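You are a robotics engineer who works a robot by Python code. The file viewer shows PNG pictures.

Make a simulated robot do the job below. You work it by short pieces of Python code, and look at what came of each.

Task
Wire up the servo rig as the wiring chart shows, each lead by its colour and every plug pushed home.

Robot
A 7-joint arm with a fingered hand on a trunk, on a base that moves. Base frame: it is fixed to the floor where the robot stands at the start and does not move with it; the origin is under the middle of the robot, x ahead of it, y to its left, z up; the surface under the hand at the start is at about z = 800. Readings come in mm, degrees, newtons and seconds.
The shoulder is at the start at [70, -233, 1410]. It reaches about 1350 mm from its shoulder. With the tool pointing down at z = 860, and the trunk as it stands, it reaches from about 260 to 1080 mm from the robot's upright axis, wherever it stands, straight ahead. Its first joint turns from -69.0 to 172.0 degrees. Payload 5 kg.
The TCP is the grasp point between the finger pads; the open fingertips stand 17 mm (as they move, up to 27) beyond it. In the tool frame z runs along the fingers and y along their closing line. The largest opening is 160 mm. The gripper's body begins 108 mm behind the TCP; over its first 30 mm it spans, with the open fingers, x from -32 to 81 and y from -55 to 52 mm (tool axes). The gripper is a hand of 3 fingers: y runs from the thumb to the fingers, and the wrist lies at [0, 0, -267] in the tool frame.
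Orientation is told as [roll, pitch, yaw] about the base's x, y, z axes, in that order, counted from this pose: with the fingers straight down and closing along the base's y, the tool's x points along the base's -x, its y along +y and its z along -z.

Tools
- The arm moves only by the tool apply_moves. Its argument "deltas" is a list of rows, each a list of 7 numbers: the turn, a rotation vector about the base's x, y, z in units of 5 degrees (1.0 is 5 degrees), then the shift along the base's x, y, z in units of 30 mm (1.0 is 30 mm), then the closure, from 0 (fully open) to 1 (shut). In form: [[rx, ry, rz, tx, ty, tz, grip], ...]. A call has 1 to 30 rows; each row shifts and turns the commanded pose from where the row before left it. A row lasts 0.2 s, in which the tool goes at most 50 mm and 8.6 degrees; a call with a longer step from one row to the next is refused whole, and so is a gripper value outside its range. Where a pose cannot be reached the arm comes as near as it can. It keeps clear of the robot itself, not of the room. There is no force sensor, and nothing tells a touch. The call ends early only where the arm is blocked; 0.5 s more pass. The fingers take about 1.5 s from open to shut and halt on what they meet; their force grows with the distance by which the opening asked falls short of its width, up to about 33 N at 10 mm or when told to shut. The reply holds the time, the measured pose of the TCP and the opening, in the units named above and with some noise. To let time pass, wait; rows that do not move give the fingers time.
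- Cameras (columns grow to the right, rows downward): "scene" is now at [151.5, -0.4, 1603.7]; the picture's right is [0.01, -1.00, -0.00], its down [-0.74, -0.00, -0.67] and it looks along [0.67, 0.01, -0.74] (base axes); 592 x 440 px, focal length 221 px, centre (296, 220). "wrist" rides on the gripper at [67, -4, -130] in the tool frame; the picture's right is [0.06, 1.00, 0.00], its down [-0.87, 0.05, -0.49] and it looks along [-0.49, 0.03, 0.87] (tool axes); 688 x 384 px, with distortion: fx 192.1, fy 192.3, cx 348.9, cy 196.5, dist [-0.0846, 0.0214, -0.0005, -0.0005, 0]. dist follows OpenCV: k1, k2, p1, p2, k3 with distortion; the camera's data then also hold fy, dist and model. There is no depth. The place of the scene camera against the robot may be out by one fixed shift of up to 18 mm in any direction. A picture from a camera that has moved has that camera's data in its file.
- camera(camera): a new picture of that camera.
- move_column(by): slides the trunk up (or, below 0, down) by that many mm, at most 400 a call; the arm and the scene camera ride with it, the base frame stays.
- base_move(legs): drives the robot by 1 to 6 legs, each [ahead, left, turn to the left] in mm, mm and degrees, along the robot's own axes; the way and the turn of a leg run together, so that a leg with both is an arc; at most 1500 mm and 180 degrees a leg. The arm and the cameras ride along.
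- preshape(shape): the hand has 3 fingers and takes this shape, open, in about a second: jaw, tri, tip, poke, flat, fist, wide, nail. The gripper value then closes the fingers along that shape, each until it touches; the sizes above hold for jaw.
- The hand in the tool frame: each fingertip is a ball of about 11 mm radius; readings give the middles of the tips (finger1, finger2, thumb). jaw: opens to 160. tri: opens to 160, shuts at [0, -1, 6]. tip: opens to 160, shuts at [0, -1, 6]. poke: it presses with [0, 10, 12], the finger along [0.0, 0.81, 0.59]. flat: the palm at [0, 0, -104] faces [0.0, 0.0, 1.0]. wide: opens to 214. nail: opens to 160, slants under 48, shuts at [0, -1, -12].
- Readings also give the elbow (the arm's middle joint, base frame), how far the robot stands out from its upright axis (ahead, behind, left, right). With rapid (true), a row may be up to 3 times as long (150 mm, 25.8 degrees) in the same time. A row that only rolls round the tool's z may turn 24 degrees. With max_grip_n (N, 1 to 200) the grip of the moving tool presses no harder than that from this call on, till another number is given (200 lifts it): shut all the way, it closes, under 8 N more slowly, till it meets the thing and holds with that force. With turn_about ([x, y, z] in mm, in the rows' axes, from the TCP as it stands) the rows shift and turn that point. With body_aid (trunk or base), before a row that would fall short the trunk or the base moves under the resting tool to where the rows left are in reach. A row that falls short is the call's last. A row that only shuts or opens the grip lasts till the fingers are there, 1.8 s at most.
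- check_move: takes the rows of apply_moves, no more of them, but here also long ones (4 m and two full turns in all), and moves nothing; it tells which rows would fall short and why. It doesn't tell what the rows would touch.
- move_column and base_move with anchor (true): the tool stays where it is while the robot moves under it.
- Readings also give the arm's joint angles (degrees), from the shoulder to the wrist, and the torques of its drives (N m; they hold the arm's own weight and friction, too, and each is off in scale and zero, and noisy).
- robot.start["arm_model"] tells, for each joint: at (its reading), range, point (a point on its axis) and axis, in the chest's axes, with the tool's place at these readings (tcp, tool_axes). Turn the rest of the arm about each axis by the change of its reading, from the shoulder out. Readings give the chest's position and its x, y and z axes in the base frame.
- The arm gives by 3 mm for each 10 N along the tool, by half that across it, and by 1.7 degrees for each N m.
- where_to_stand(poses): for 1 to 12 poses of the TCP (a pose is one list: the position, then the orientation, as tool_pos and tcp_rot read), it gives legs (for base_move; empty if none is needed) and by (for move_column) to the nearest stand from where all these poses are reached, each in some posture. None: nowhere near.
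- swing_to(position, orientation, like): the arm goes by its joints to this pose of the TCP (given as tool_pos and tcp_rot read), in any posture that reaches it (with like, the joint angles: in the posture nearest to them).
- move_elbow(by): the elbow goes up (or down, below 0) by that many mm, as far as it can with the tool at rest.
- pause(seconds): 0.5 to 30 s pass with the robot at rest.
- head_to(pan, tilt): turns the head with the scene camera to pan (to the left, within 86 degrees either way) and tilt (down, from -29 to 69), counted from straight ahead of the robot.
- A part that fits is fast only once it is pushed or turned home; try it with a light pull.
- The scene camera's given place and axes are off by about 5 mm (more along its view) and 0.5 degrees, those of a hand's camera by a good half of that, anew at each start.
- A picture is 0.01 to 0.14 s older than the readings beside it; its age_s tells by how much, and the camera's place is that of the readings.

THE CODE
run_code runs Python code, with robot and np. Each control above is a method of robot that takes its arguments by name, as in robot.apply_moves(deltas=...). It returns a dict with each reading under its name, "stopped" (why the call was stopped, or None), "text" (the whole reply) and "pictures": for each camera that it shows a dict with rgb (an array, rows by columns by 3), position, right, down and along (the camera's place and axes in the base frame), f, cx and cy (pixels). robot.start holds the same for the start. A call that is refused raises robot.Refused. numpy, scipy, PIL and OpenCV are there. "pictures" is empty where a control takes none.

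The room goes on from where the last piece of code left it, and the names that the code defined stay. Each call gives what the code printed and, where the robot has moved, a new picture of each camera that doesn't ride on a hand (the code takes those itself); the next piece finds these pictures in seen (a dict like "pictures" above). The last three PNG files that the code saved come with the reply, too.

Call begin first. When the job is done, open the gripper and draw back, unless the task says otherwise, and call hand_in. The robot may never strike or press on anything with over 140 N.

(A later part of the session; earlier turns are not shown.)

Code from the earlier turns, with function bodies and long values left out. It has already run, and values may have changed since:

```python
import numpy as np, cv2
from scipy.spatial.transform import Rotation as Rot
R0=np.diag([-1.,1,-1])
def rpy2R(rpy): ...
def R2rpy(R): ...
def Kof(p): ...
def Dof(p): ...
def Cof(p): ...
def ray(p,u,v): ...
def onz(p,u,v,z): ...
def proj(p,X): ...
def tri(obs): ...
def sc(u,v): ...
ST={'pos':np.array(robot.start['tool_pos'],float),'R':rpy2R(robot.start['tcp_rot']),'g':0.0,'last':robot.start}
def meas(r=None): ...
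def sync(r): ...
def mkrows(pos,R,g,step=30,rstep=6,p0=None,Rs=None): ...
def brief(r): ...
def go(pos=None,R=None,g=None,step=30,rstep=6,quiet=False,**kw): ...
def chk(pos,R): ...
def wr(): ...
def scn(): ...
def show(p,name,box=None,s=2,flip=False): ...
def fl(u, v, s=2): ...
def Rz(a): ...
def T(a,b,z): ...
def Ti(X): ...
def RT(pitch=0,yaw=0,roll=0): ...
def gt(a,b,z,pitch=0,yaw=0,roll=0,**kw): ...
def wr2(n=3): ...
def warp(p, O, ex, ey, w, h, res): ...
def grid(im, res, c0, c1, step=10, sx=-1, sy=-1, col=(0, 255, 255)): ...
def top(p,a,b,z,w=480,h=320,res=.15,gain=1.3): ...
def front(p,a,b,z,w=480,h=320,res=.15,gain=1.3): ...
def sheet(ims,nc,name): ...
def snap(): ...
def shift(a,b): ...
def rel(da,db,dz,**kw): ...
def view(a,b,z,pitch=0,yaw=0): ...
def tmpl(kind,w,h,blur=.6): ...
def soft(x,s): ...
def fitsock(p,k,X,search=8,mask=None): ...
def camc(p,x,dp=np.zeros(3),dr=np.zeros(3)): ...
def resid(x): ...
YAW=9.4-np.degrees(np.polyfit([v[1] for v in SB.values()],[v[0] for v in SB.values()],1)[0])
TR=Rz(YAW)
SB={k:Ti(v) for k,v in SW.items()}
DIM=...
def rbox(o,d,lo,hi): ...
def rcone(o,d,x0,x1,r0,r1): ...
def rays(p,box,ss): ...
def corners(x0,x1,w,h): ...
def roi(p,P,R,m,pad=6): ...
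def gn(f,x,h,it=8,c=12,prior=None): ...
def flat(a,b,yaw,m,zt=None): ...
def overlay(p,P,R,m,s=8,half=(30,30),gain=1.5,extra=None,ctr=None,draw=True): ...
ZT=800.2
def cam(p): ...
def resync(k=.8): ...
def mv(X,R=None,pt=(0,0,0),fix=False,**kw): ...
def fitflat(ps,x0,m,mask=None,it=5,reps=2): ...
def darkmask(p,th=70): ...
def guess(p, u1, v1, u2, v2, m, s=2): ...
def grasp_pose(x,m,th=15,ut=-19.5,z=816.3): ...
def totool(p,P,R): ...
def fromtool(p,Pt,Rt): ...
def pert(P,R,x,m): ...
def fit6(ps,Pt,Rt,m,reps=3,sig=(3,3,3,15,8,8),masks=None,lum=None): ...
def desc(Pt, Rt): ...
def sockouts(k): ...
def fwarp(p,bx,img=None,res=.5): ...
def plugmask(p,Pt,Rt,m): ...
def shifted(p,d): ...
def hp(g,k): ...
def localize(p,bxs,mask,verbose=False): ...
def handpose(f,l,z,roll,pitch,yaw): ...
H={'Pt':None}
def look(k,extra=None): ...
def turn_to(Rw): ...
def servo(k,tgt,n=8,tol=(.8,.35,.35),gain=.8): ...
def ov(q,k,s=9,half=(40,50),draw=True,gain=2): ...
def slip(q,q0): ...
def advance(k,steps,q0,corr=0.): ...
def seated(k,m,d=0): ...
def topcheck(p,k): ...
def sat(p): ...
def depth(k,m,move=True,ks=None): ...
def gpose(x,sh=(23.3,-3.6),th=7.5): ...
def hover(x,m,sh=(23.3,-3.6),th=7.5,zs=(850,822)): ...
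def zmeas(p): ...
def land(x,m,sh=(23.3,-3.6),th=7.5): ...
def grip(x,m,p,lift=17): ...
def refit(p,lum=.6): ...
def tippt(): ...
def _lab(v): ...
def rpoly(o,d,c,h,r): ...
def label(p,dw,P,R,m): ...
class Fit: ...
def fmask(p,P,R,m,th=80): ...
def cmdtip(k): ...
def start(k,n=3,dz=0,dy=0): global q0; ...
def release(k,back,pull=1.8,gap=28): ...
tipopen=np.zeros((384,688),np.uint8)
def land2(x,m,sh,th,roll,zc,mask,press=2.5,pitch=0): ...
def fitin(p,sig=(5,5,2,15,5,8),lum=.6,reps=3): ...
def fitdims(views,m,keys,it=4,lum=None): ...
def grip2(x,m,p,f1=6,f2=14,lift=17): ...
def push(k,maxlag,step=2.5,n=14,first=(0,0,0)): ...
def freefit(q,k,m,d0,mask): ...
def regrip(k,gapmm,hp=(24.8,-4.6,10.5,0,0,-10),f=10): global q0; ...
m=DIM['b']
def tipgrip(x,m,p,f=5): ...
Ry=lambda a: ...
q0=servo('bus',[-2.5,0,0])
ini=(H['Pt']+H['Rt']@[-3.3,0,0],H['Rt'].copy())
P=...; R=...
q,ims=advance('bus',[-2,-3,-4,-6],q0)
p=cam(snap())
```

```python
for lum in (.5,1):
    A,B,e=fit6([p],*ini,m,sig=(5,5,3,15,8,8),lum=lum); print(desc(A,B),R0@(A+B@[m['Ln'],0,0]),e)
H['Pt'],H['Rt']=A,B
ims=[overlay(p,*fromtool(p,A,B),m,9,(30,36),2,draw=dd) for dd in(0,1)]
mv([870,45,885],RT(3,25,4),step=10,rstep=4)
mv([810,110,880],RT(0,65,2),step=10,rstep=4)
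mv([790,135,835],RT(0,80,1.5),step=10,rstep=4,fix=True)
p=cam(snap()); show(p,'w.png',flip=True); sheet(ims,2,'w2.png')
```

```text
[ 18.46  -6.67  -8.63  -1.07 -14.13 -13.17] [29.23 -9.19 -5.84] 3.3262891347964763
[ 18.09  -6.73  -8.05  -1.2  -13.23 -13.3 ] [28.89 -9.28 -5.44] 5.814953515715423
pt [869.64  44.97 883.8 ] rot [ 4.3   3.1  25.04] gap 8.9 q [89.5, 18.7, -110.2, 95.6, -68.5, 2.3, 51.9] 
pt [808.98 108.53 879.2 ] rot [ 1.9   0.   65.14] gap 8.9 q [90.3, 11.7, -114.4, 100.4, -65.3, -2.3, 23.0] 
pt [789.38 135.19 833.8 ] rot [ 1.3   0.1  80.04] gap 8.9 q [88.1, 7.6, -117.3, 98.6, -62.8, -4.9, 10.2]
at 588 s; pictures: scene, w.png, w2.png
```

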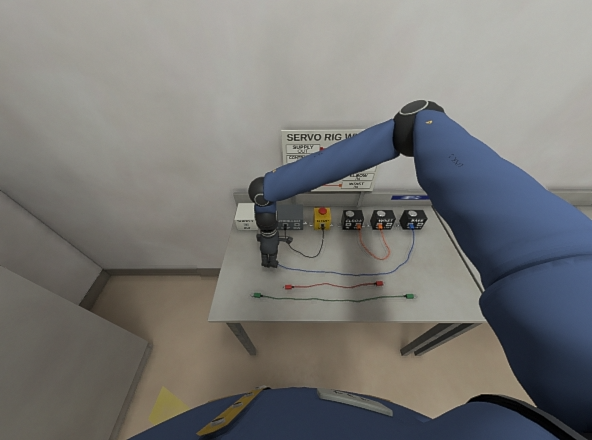

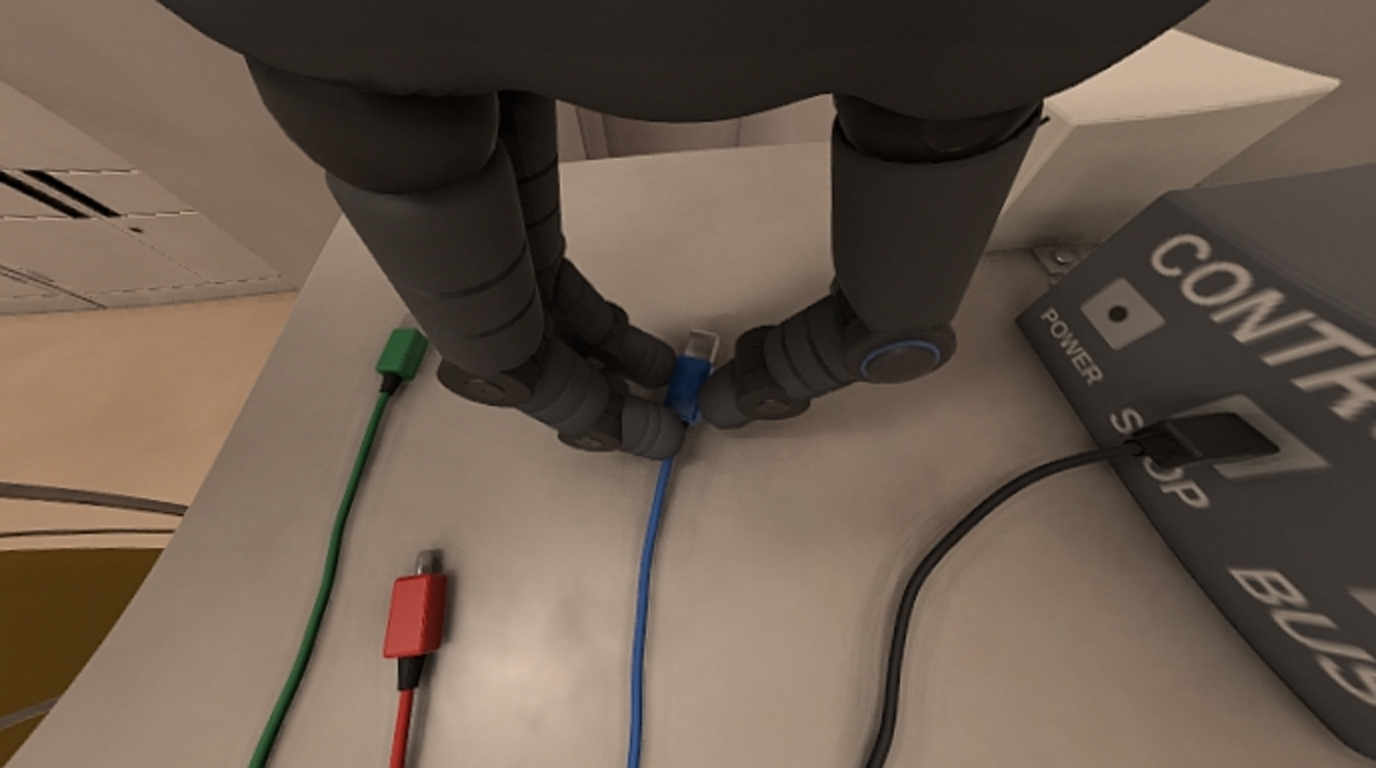

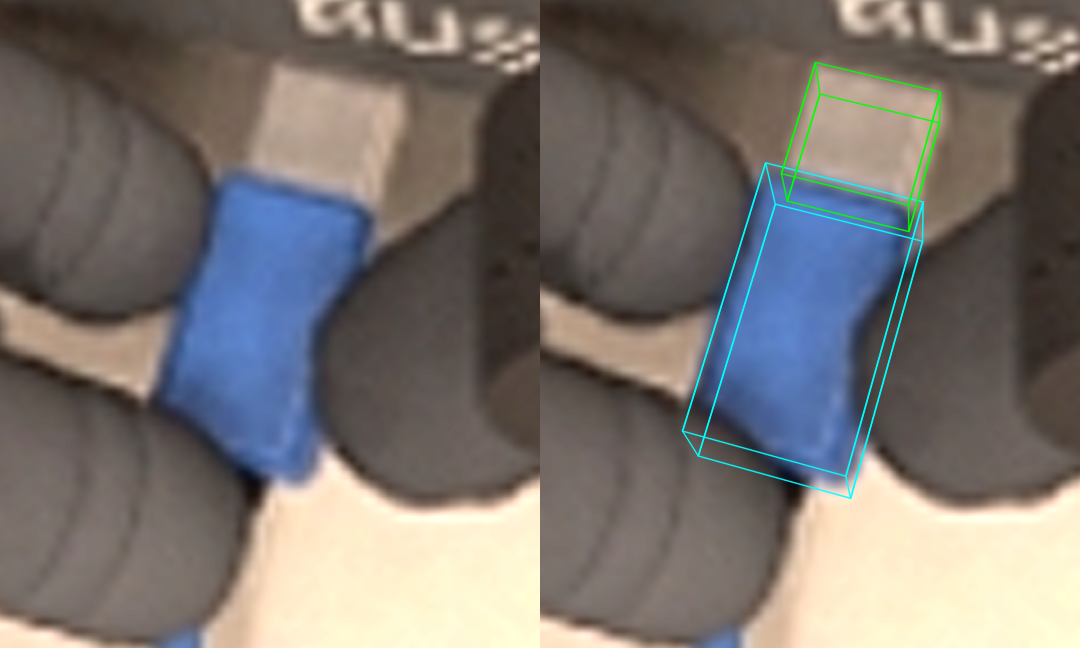

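```python
mv([790,135,826],step=4); p=cam(snap()); rel(0,0,820.5-zmeas(p),quiet=True,step=2)
go(g=1-27/160,max_grip_n=200,quiet=True); rel(0,0,22,quiet=True,step=8)
p=cam(snap()); P,R=fromtool(p,H['Pt'],H['Rt']); xg=np.r_[Ti(P)[:2],67.]
x,e=fitflat([p],xg,m,tipopen,reps=4); print(x,e)
sheet([overlay(p,*flat(*x,m),m,7,(50,45),2)],1,'w2.png')
```

```text
pt [788.78 137.11 824.8 ] rot [ 1.3   0.1  80.04] gap 8.9 q [87.4, 7.4, -117.6, 97.9, -62.5, -5.3, 9.8] 
[798.95 153.85  67.7 ] 1.9221023379689528
at 592 s; pictures: scene, w2.png
```

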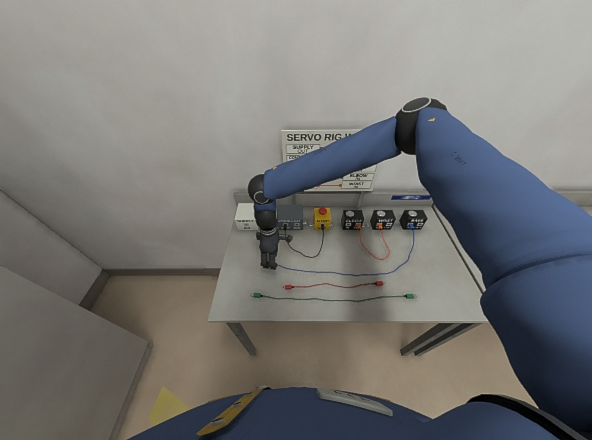

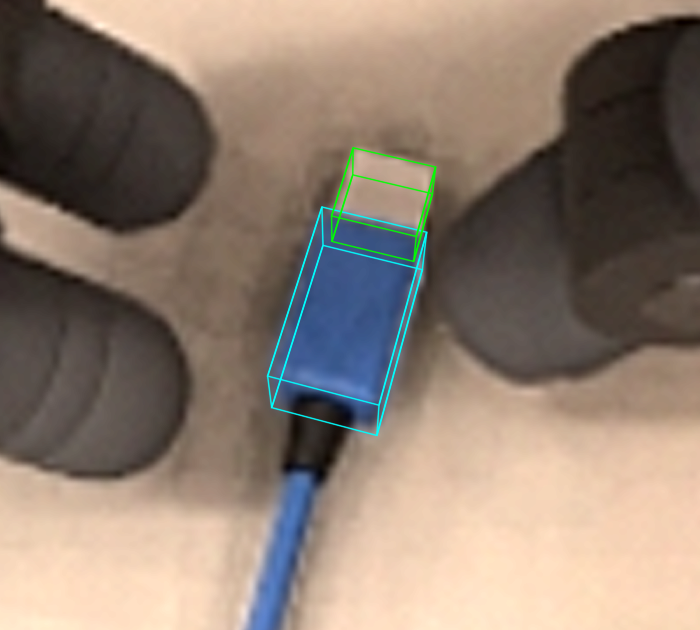

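```python
x,p=land2(x,m,(23.3,-4.7),14,1.5,819.0,tipopen,1.8)
ims=[overlay(p,*flat(*x,m),m,7,(33,45),2)]
def tipgrip(x,m,p,w=8,f=200):
    Pt,Rt=totool(p,*flat(*x,m))
    go(g=1-w/160,max_grip_n=f,quiet=True); r=robot.pause(seconds=1.5); ST['last']=r
    pa=cam(snap()); za=zmeas(pa); print(' shut',za,r['finger_gap'],r['fingertips'])
    for dz in (4,4): r=rel(0,0,dz,quiet=True,step=2); print(r['finger_gap'],r['fingertips'])
    r=robot.pause(seconds=2); ST['last']=r; print(r['finger_gap'],r['fingertips'])
    pb=cam(snap()); d=desc(Pt,Rt); d[2]=ZT+m['H']/2-za-.2
    H['m']=m; H['Pt'],H['Rt']=handpose(*d); print(' guess',d)
    return pa,pb
pa,pb=tipgrip(x,m,p,8,12)
fitin(pb,sig=(5,5,1.5,15,5,8),reps=3)
ims+=[overlay(pp,*fromtool(pp,H['Pt'],H['Rt']),m,7,(33,45),2,draw=dd) for pp,dd in((pa,0),(pb,0),(pb,1))]
sheet(ims,4,'w2.png')
```

```text
pt [790.99 131.39 840.2 ] rot [ 1.4  -0.3  81.54] gap 26.6 q [88.4, 8.2, -116.9, 99.0, -63.1, -4.5, 8.6] 
pt [790.59 132.67 822.5 ] rot [ 1.4  -0.2  81.54] gap 26.6 q [87.1, 7.9, -117.4, 97.8, -62.5, -5.2, 7.8] 
 err [-0.11 -0.64] 822.8322615057814 [ 22.63  -5.04 -17.2   -1.5   -0.22 -13.77]
 down 819.600272933935 [ 22.88  -4.68 -13.98  -1.31  -0.11 -13.42] [[14.6, 22.2, 5.8], [-15.2, 24.0, 6.1], [0.0, -25.0, 4.4]]
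 shut 818.9828321576264 9.6 [[15.3, 12.8, 6.0], [-14.8, 13.5, 5.9], [-0.4, -17.5, 3.6]]
9.0 [[15.3, 12.8, 6.0], [-14.9, 14.7, 6.5], [-0.4, -17.5, 3.6]]
9.4 [[14.3, 12.5, 5.7], [-14.7, 15.0, 5.9], [-0.4, -17.5, 3.6]]
9.4 [[14.3, 12.5, 5.7], [-14.7, 15.0, 5.9], [-0.4, -17.5, 3.6]]
 guess [ 22.88  -4.68 -13.28  -1.31  -0.11 -13.42]
 in hand [ 22.97  -5.54 -12.3   -9.16  -4.42 -12.27] 2.546875251590465
at 601 s; pictures: scene, w2.png
```

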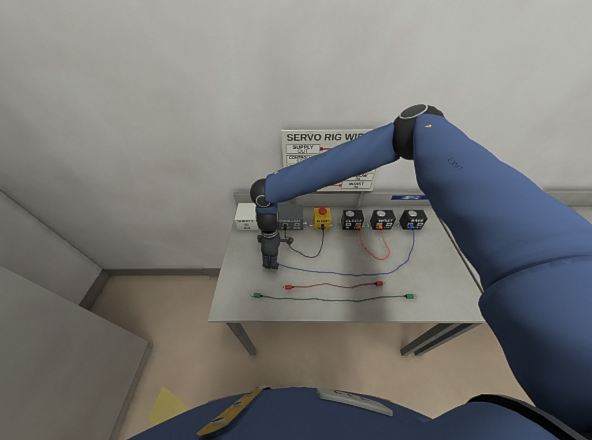

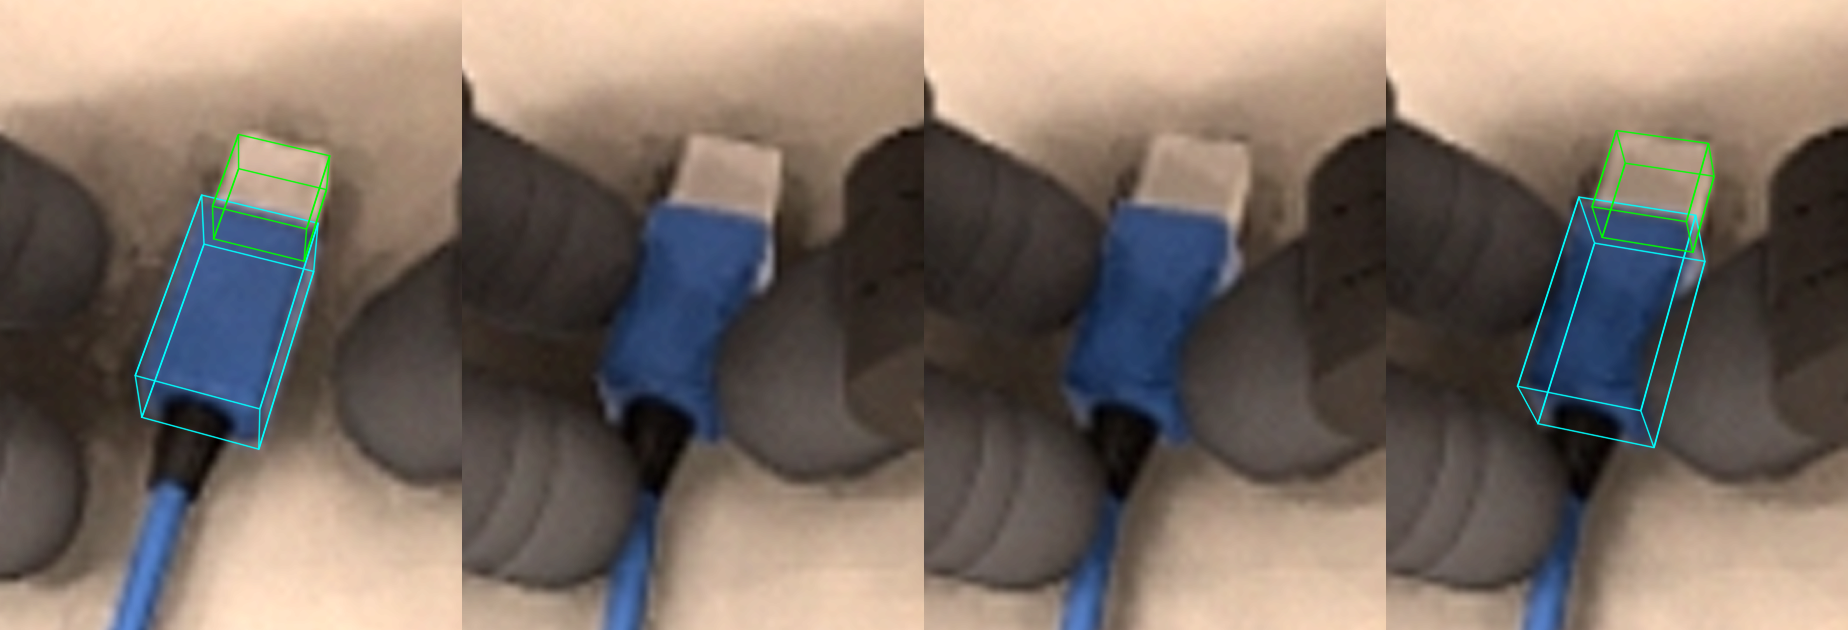

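```python
q0=pb
r=go(g=1-4.5/160,max_grip_n=11,quiet=True); print(r['finger_gap'],r['fingertips'])
r=robot.pause(seconds=3); ST['last']=r; print(r['finger_gap'],r['fingertips'])
pc=cam(snap()); fitin(pc,sig=(5,5,1.5,15,5,8),reps=3)
r=rel(0,0,8,quiet=True,step=3); r=robot.pause(seconds=3); ST['last']=r; print(r['finger_gap'],r['fingertips'])
pd=cam(snap()); fitin(pd,sig=(5,5,1.5,15,5,8),reps=3)
ims=[overlay(pp,*fromtool(pp,H['Pt'],H['Rt']),m,7,(33,45),2,draw=dd) for pp,dd in((pb,0),(pc,0),(pd,0),(pd,1))]
sheet(ims,4,'w2.png')
```

```text
6.6 [[14.6, 8.3, 5.7], [-14.7, 12.6, 6.7], [-0.3, -13.0, 3.4]]
2.9 [[14.9, 8.9, 5.8], [-15.5, 10.8, 5.3], [-0.1, -14.6, 4.8]]
 in hand [ 21.29  -4.62 -13.61 -37.47  -2.83 -10.  ] 3.6529173345824466
3.6 [[15.6, 13.4, 5.6], [-14.6, 13.5, 7.5], [0.8, -14.6, 4.8]]
 in hand [ 13.7   -5.69 -11.3  -64.66  -1.75 -13.22] 4.45710845956038
at 613 s; pictures: scene, w2.png
```

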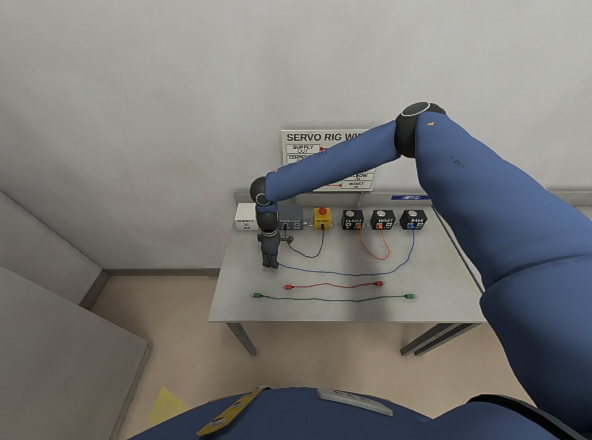

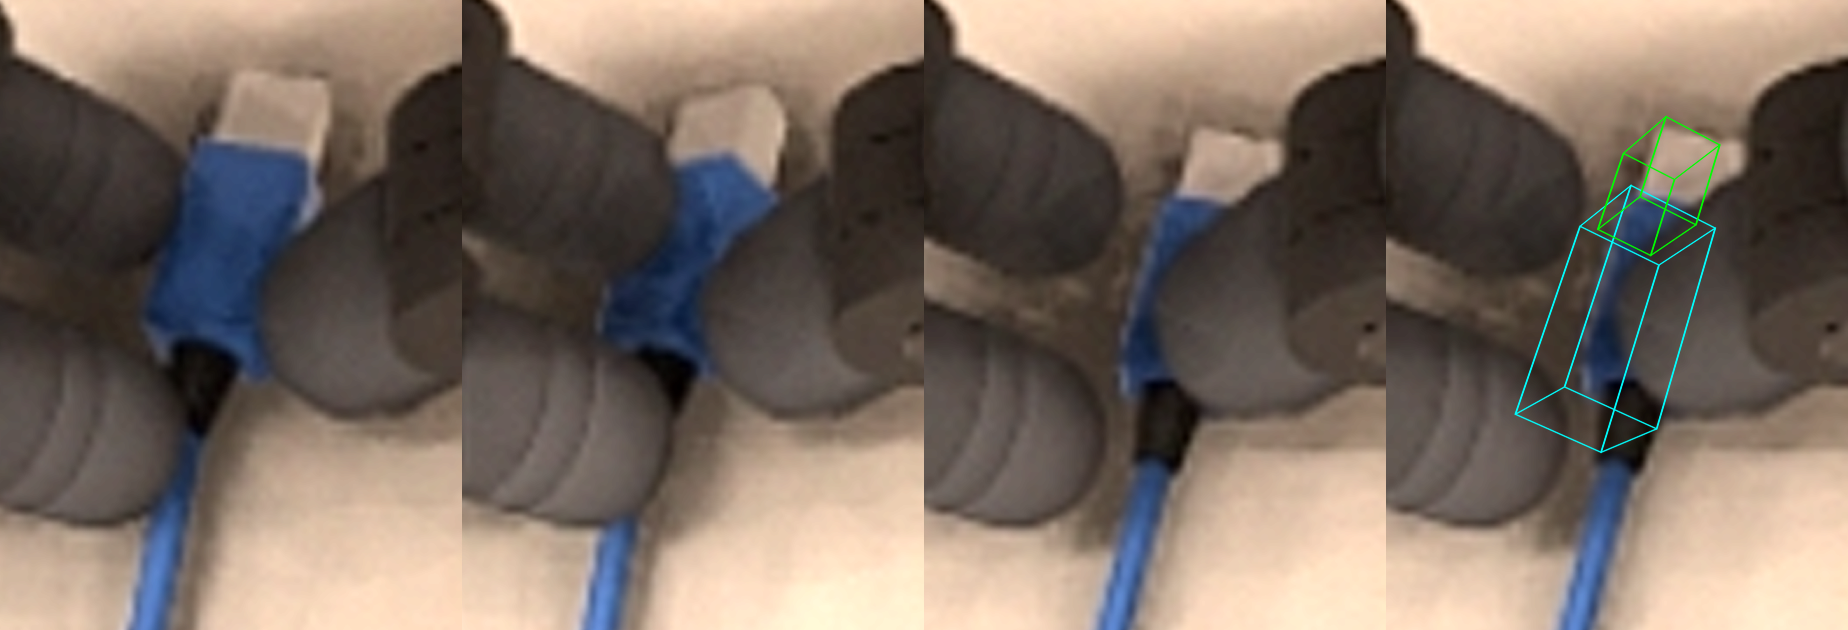

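```python
rel(0,0,15,quiet=True,step=8); go(g=1-27/160,max_grip_n=200,quiet=True)
p=cam(snap()); x,e=fitflat([p],x+[3,-1,0],m,tipopen,reps=4); print(x,e)
ims=[overlay(p,*flat(*x,m),m,7,(45,45),2,draw=d) for d in (0,1)]
mv([683,55,850],RT(0,106),fix=True)
pr=cam(snap()); mr=DIM['r']; xr,e=fitflat([pr],[683.3,82,92.9],mr,tipopen,reps=3); print(xr,e)
ims.append(overlay(pr,*flat(*xr,mr),mr,7,(45,45),2)); sheet(ims,3,'w2.png')
```

```text
[804.2  155.41  70.67] 1.7721005446359168
pt [682.65  54.96 850.4 ] rot [  0.1    0.   106.04] gap 26.3 q [90.0, 14.1, -120.4, 117.4, -62.7, -13.5, -5.6] 
[684.43  82.15  92.85] 2.1621133652606837
at 616 s; pictures: scene, w2.png
```

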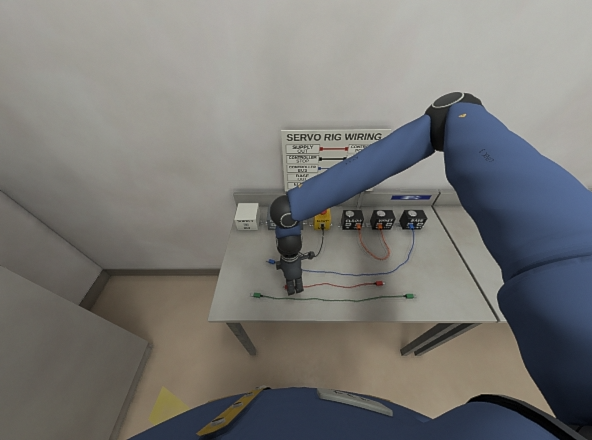

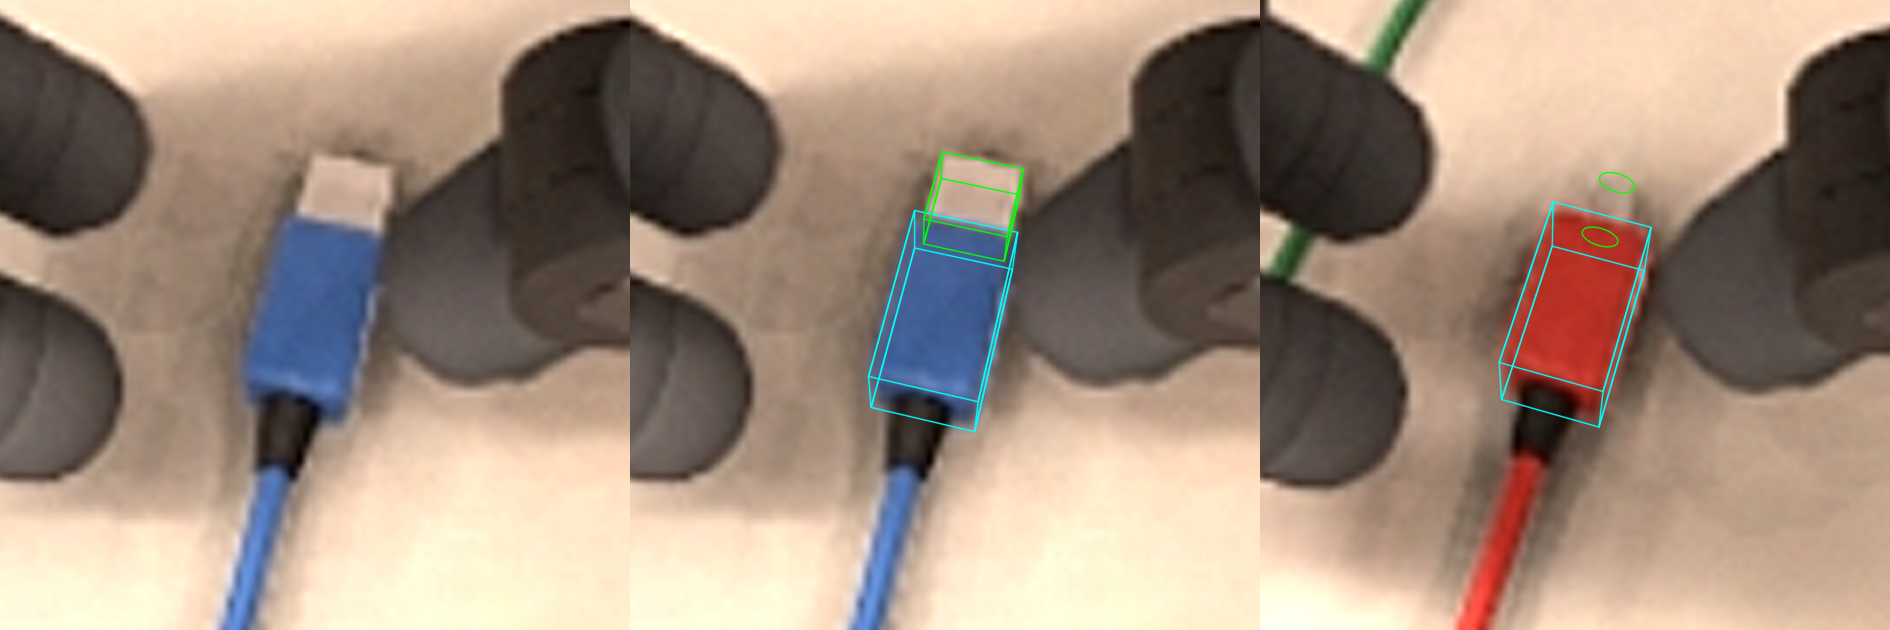

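```python
mv([740,100,860],RT(0,90,0.5)); 
x,p=land2(x,m,(23.3,-4.7),14,0.5,819.0,tipopen,1.8)
pa,pb=tipgrip(x,m,p,8.3,8)
fitin(pb,sig=(5,5,1.5,15,5,8),reps=3)
ims=[overlay(pb,*fromtool(pb,H['Pt'],H['Rt']),m,7,(33,45),2,draw=dd) for dd in(0,1)]
ctr=lambda: H['Pt']+H['Rt']@[-m['L']/2,0,0]
xr=np.array([684,82,92.9]); mr=DIM['r']
cr=Ti(flat(*xr,mr)[0]+flat(*xr,mr)[1]@[-13.5,0,0]); print(cr)
def Rplug(yaw): return Rz(YAW+yaw)@H['Rt'].T
mv([cr[0]+30,cr[1]+30,840],Rplug(85),ctr(),step=10,rstep=3)
mv([cr[0],cr[1]-20,838],Rplug(96),ctr(),step=10,rstep=3)
mv([cr[0],cr[1],835],Rplug(93),ctr(),step=8,rstep=3,fix=True)
pc=cam(snap()); fitin(pc,sig=(5,5,1.5,15,5,8),reps=2); show(pc,'w.png',flip=True)
ims+=[overlay(pc,*fromtool(pc,H['Pt'],H['Rt']),m,7,(33,45),2)]; sheet(ims,3,'w2.png')
```

```text
pt [739.63 100.57 857.4 ] rot [ 1.    0.1  89.74] gap 26.3 q [89.2, 11.5, -116.4, 108.4, -64.9, -8.3, 5.7] 
pt [795.77 132.14 841.2 ] rot [ 0.4   0.   84.44] gap 26.3 q [87.4, 8.6, -115.4, 98.7, -64.8, -6.2, 5.3] 
pt [794.76 131.49 824.6 ] rot [ 0.4   0.   84.44] gap 26.3 q [86.2, 8.4, -116.0, 97.8, -64.1, -7.1, 4.5] 
 err [2.12 0.87] 824.8285817676817 [ 24.31  -6.9  -19.18  -0.4    0.07 -14.13]
 err [ 0.24 -0.01] 825.0563359164222 [ 23.26  -5.12 -19.03  -0.43   0.02 -14.08]
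 down 819.4328909073421 [ 23.95  -4.76 -13.99  -0.24   0.04 -14.02] [[15.3, 23.7, 6.1], [-14.7, 24.9, 6.5], [0.3, -25.5, 4.9]]
 shut 818.2661053831027 10.2 [[14.8, 12.8, 5.7], [-14.4, 14.5, 6.0], [0.0, -16.4, 4.4]]
10.1 [[14.8, 12.8, 5.7], [-14.4, 14.5, 6.0], [0.0, -16.4, 4.4]]
8.7 [[15.0, 14.0, 6.6], [-14.4, 14.5, 6.0], [0.1, -15.2, 5.1]]
7.7 [[15.1, 14.1, 6.5], [-15.1, 15.0, 6.7], [-0.5, -17.9, 5.4]]
 guess [ 23.95  -4.76 -12.57  -0.24   0.04 -14.02]
 in hand [ 23.67  -5.62 -12.6   -1.65  -1.71 -13.64] 2.731556838613454
[684.68  68.52 807.  ]
pt [713.92 100.22 840.15] rot [ 1.6   1.   98.64] gap 7.7 q [88.5, 11.7, -116.8, 111.0, -66.2, -9.4, -0.7] 
pt [684.4   49.38 838.92] rot [  1.8    1.1  109.74] gap 7.7 q [89.2, 15.7, -119.1, 117.0, -65.3, -12.2, -10.6] 
pt [685.8   69.19 835.47] rot [  2.3    1.3  106.44] gap 7.7 q [88.4, 13.8, -118.2, 115.3, -66.2, -11.5, -6.7] 
 in hand [ 24.05  -6.17 -13.29  -5.69  -1.54 -14.65] 2.6999670088937795
at 637 s; pictures: scene, w.png, w2.png
```

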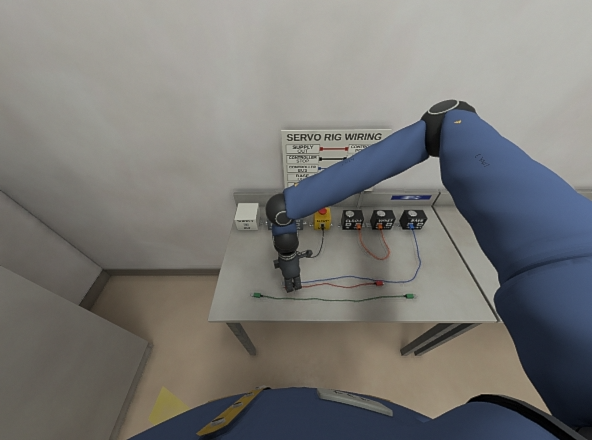

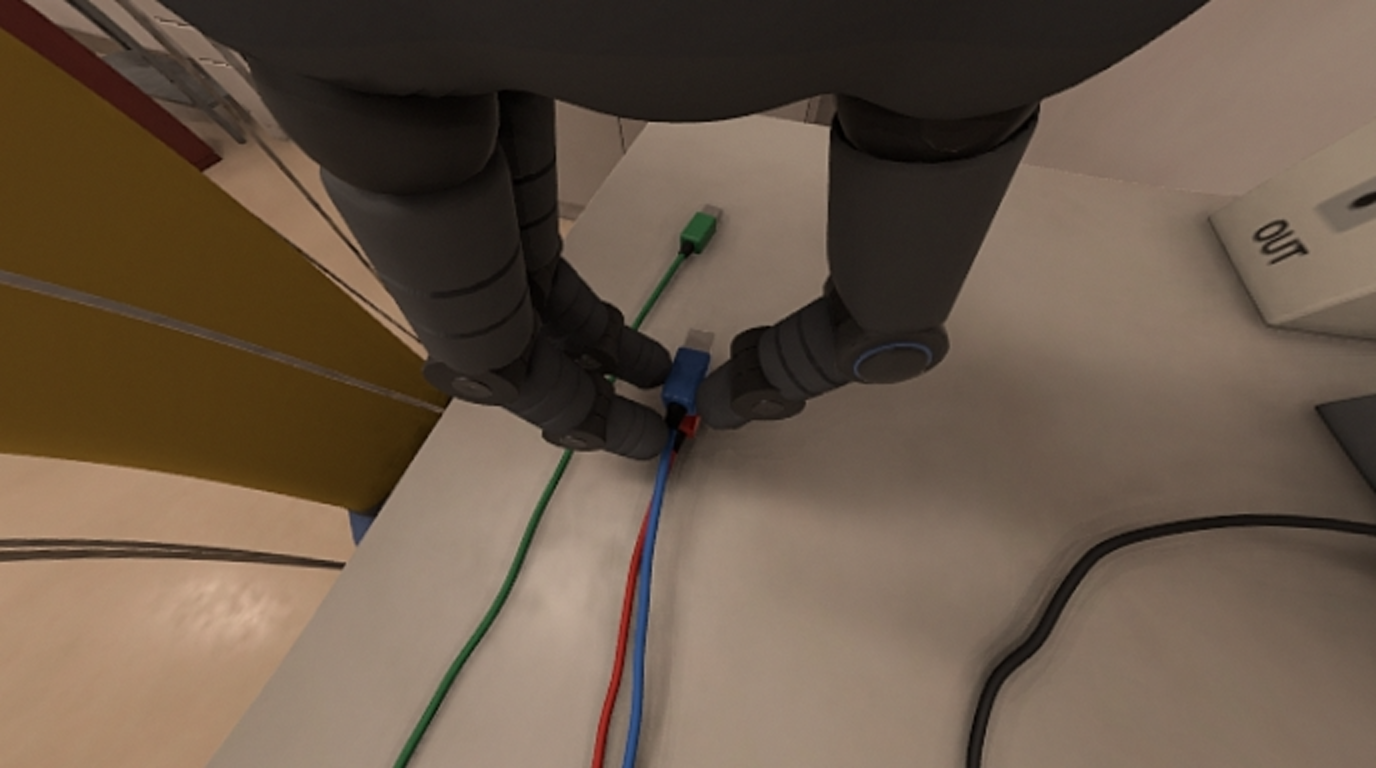

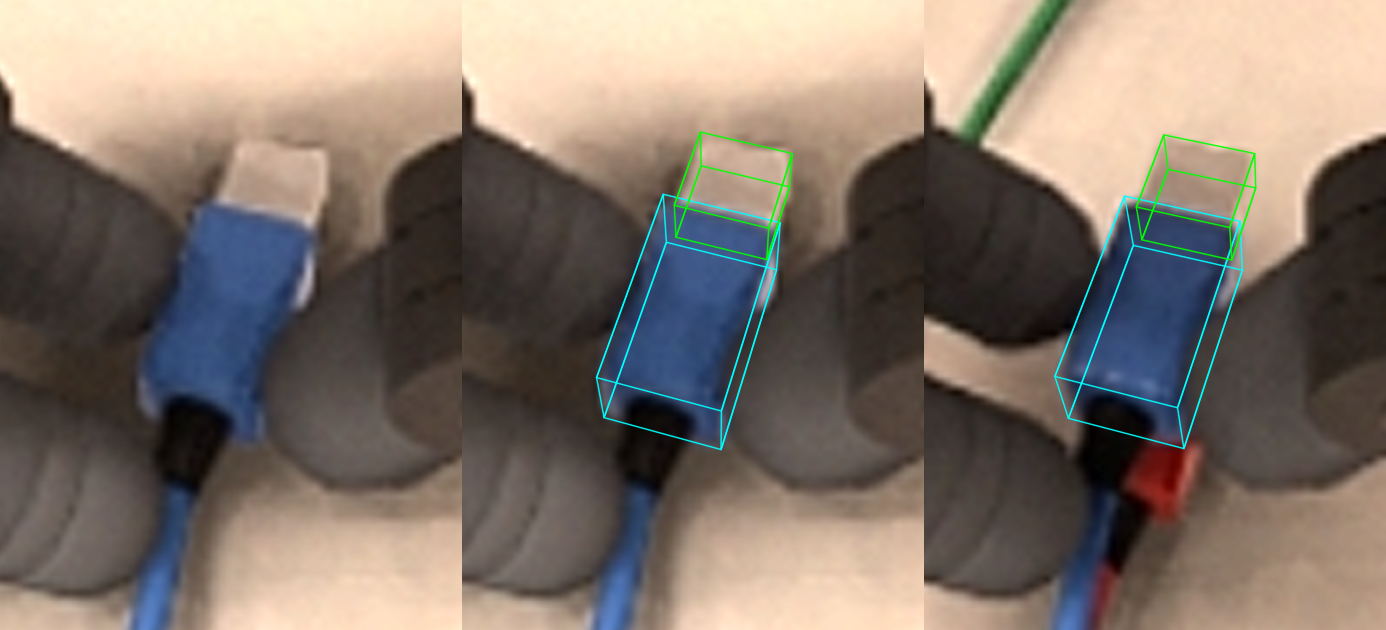

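```python
def centre_on(target,z,yaw,n=4):
    for i in range(n):
        p=cam(snap()); P,R=fromtool(p,H['Pt'],H['Rt']); tp,tR=meas()
        c=(Ti(P+R@[-m['L']/2,0,0])+Ti(tp+tR@ctr()))/2; d=np.r_[target[:2],z]-c; print(' c',c)
        if np.abs(d).max()<.8: break
        rel(*(d*(.75 if np.abs(d).max()<3 else 1)),quiet=True,step=3)
    return p
mv([cr[0],cr[1],826],Rplug(93),ctr(),step=4,rstep=2)
p=centre_on(cr,822.5,93)
ims=[overlay(p,*flat(*xr,mr),mr,7,(33,45),2)]
rel(0,0,-3.2,quiet=True,step=2); p=cam(snap()); ims.append(overlay(p,*flat(*xr,mr),mr,7,(33,45),2,draw=False))
sheet(ims,3,'w2.png')
```

```text
pt [683.43  69.53 825.66] rot [  6.    -0.1  107.64] gap 7.7 q [87.5, 14.2, -117.9, 112.6, -65.5, -7.1, -11.1] 
 c [683.67  69.43 825.67]
 c [686.18  68.22 823.94]
 c [684.89  67.82 823.46]
 c [683.92  69.33 821.39]
at 645 s; pictures: scene, w2.png
```

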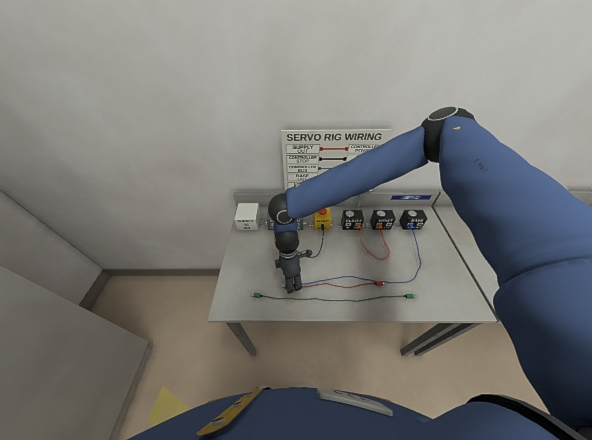

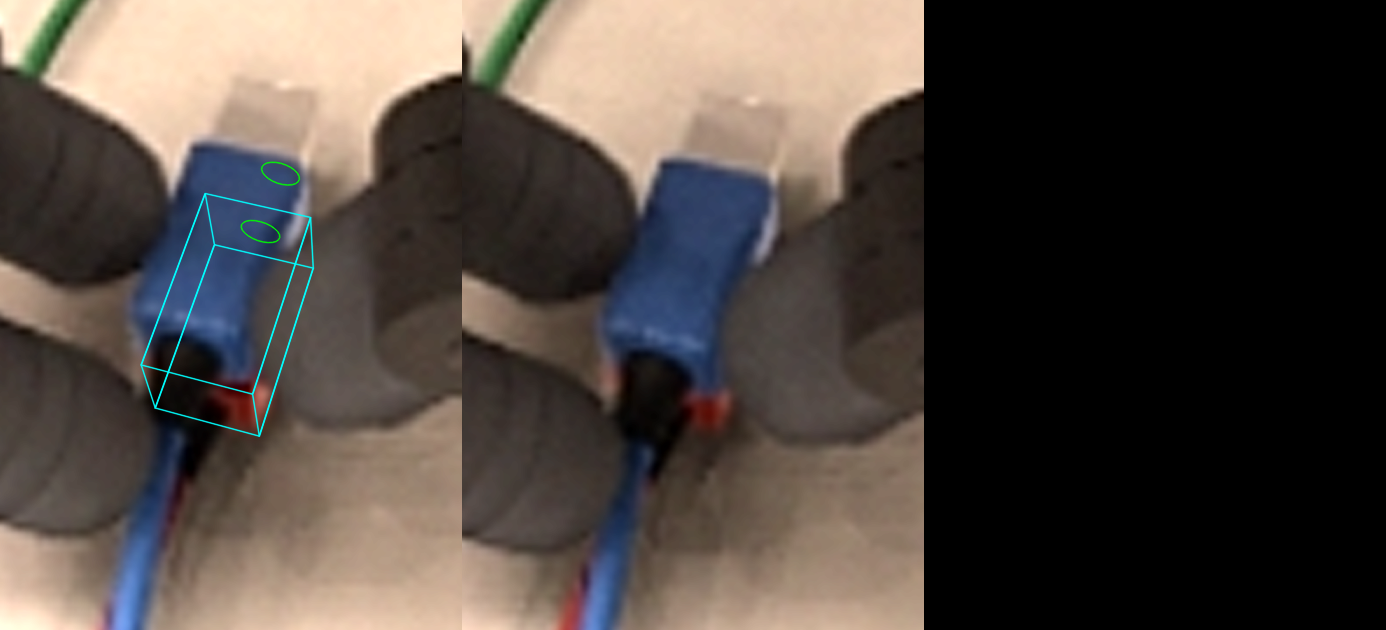

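```python
import inspect
print(ST['pos'],Ti(ST['pos']),ST['g'])
m=DIM['b']
p0=cam(snap())
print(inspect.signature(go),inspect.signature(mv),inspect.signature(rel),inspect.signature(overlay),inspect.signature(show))
P,R=fromtool(p0,H['Pt'],H['Rt']); print('blue shoulder',Ti(P),'centre',Ti(P+R@[-m['L']/2,0,0]),Rot.from_matrix(TR.T@R).as_euler('xyz',degrees=True))
show(p0,'w1.png')
sheet([overlay(p0,P,R,m,8,(45,55),2),overlay(p0,P,R,m,8,(45,55),2,draw=False)],2,'w2.png')
```

```text
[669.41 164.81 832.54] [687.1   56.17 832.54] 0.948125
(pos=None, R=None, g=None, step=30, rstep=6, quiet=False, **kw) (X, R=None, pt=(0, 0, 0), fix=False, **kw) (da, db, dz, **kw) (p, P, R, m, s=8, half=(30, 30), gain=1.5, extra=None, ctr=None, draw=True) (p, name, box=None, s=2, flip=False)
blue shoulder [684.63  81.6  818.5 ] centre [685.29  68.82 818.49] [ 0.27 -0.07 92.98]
at 648 s; pictures: w1.png, w2.png
```

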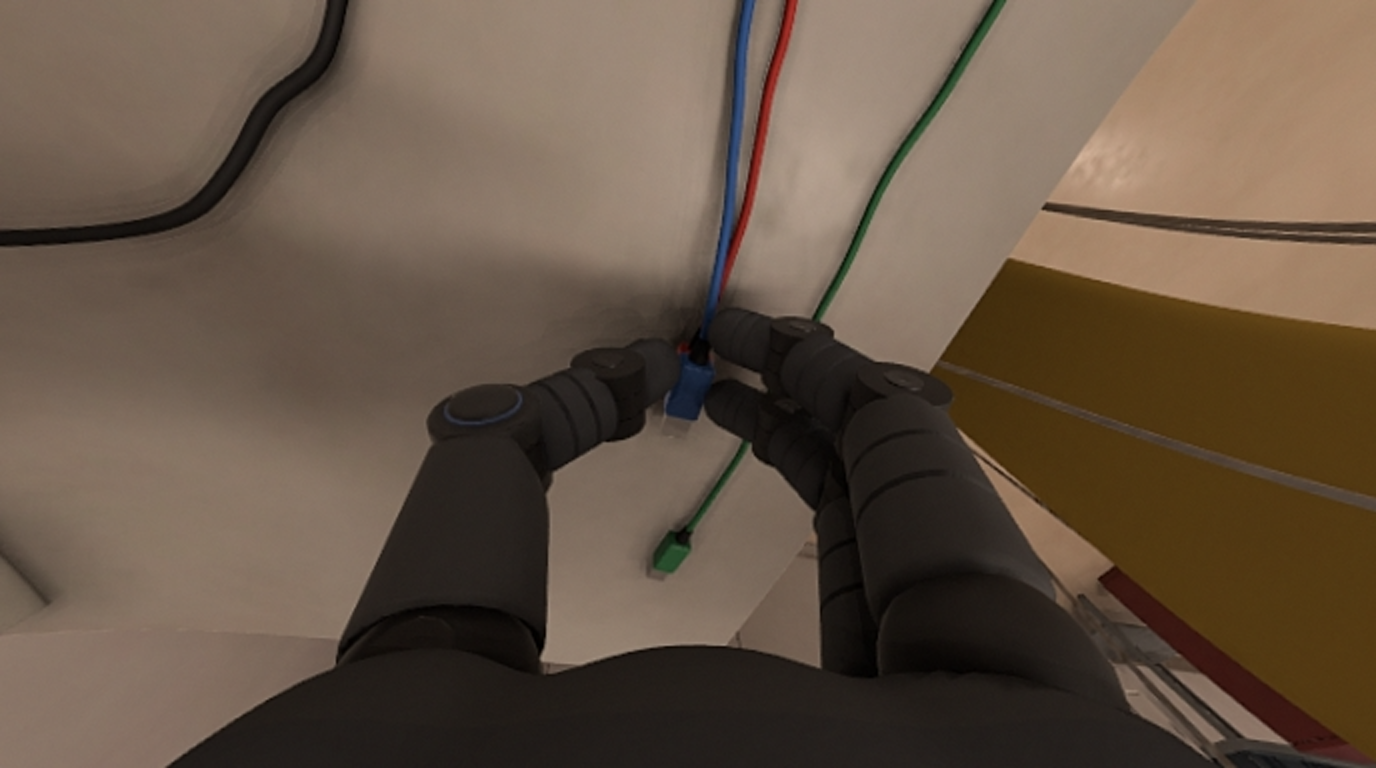

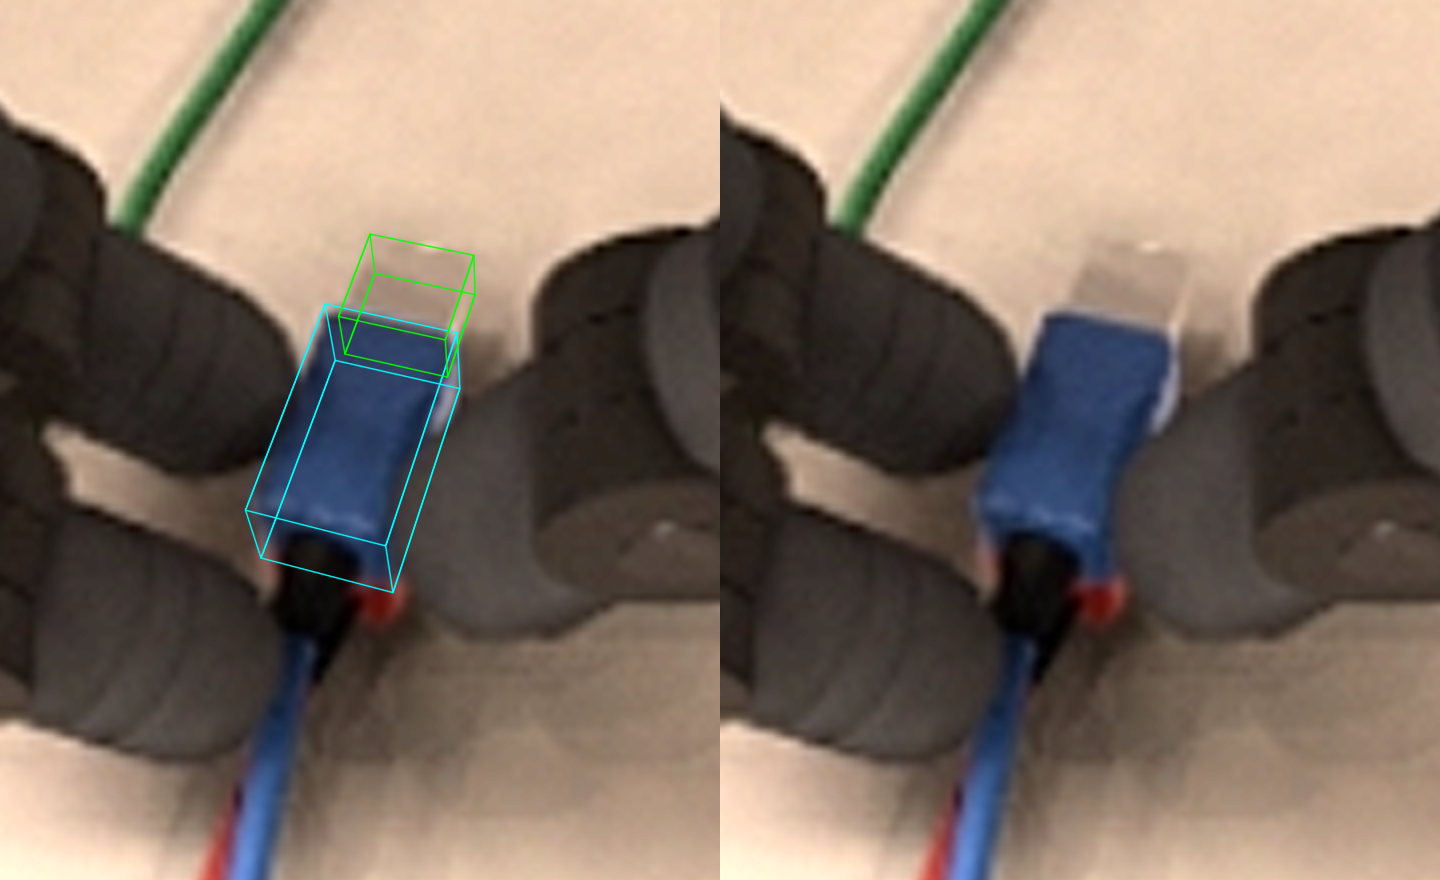

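```python
r=go(g=1-27/160,max_grip_n=200); r=robot.pause(seconds=1); ST['last']=r
p=cam(snap()); print(r['finger_gap'],r['fingertips'],zmeas(p))
P,R=fromtool(p0,H['Pt'],H['Rt'])
sheet([overlay(p,P,R,m,8,(45,55),2),overlay(p,P,R,m,8,(45,55),2,draw=False)],2,'w2.png')
```

```text
t=652.9 pos=[668.7, 165.5, 833.2] rot=[6.0, -0.1, 116.8] gap=27.3 q=[86.9, 14.3, -118.1, 112.1, -65.3, -7.5, -11.6] stopped=None
27.2 [[15.4, 25.0, 5.9], [-14.9, 23.9, 6.5], [0.7, -25.7, 5.1]] 832.8196945711288
at 654 s; pictures: scene, w2.png
```

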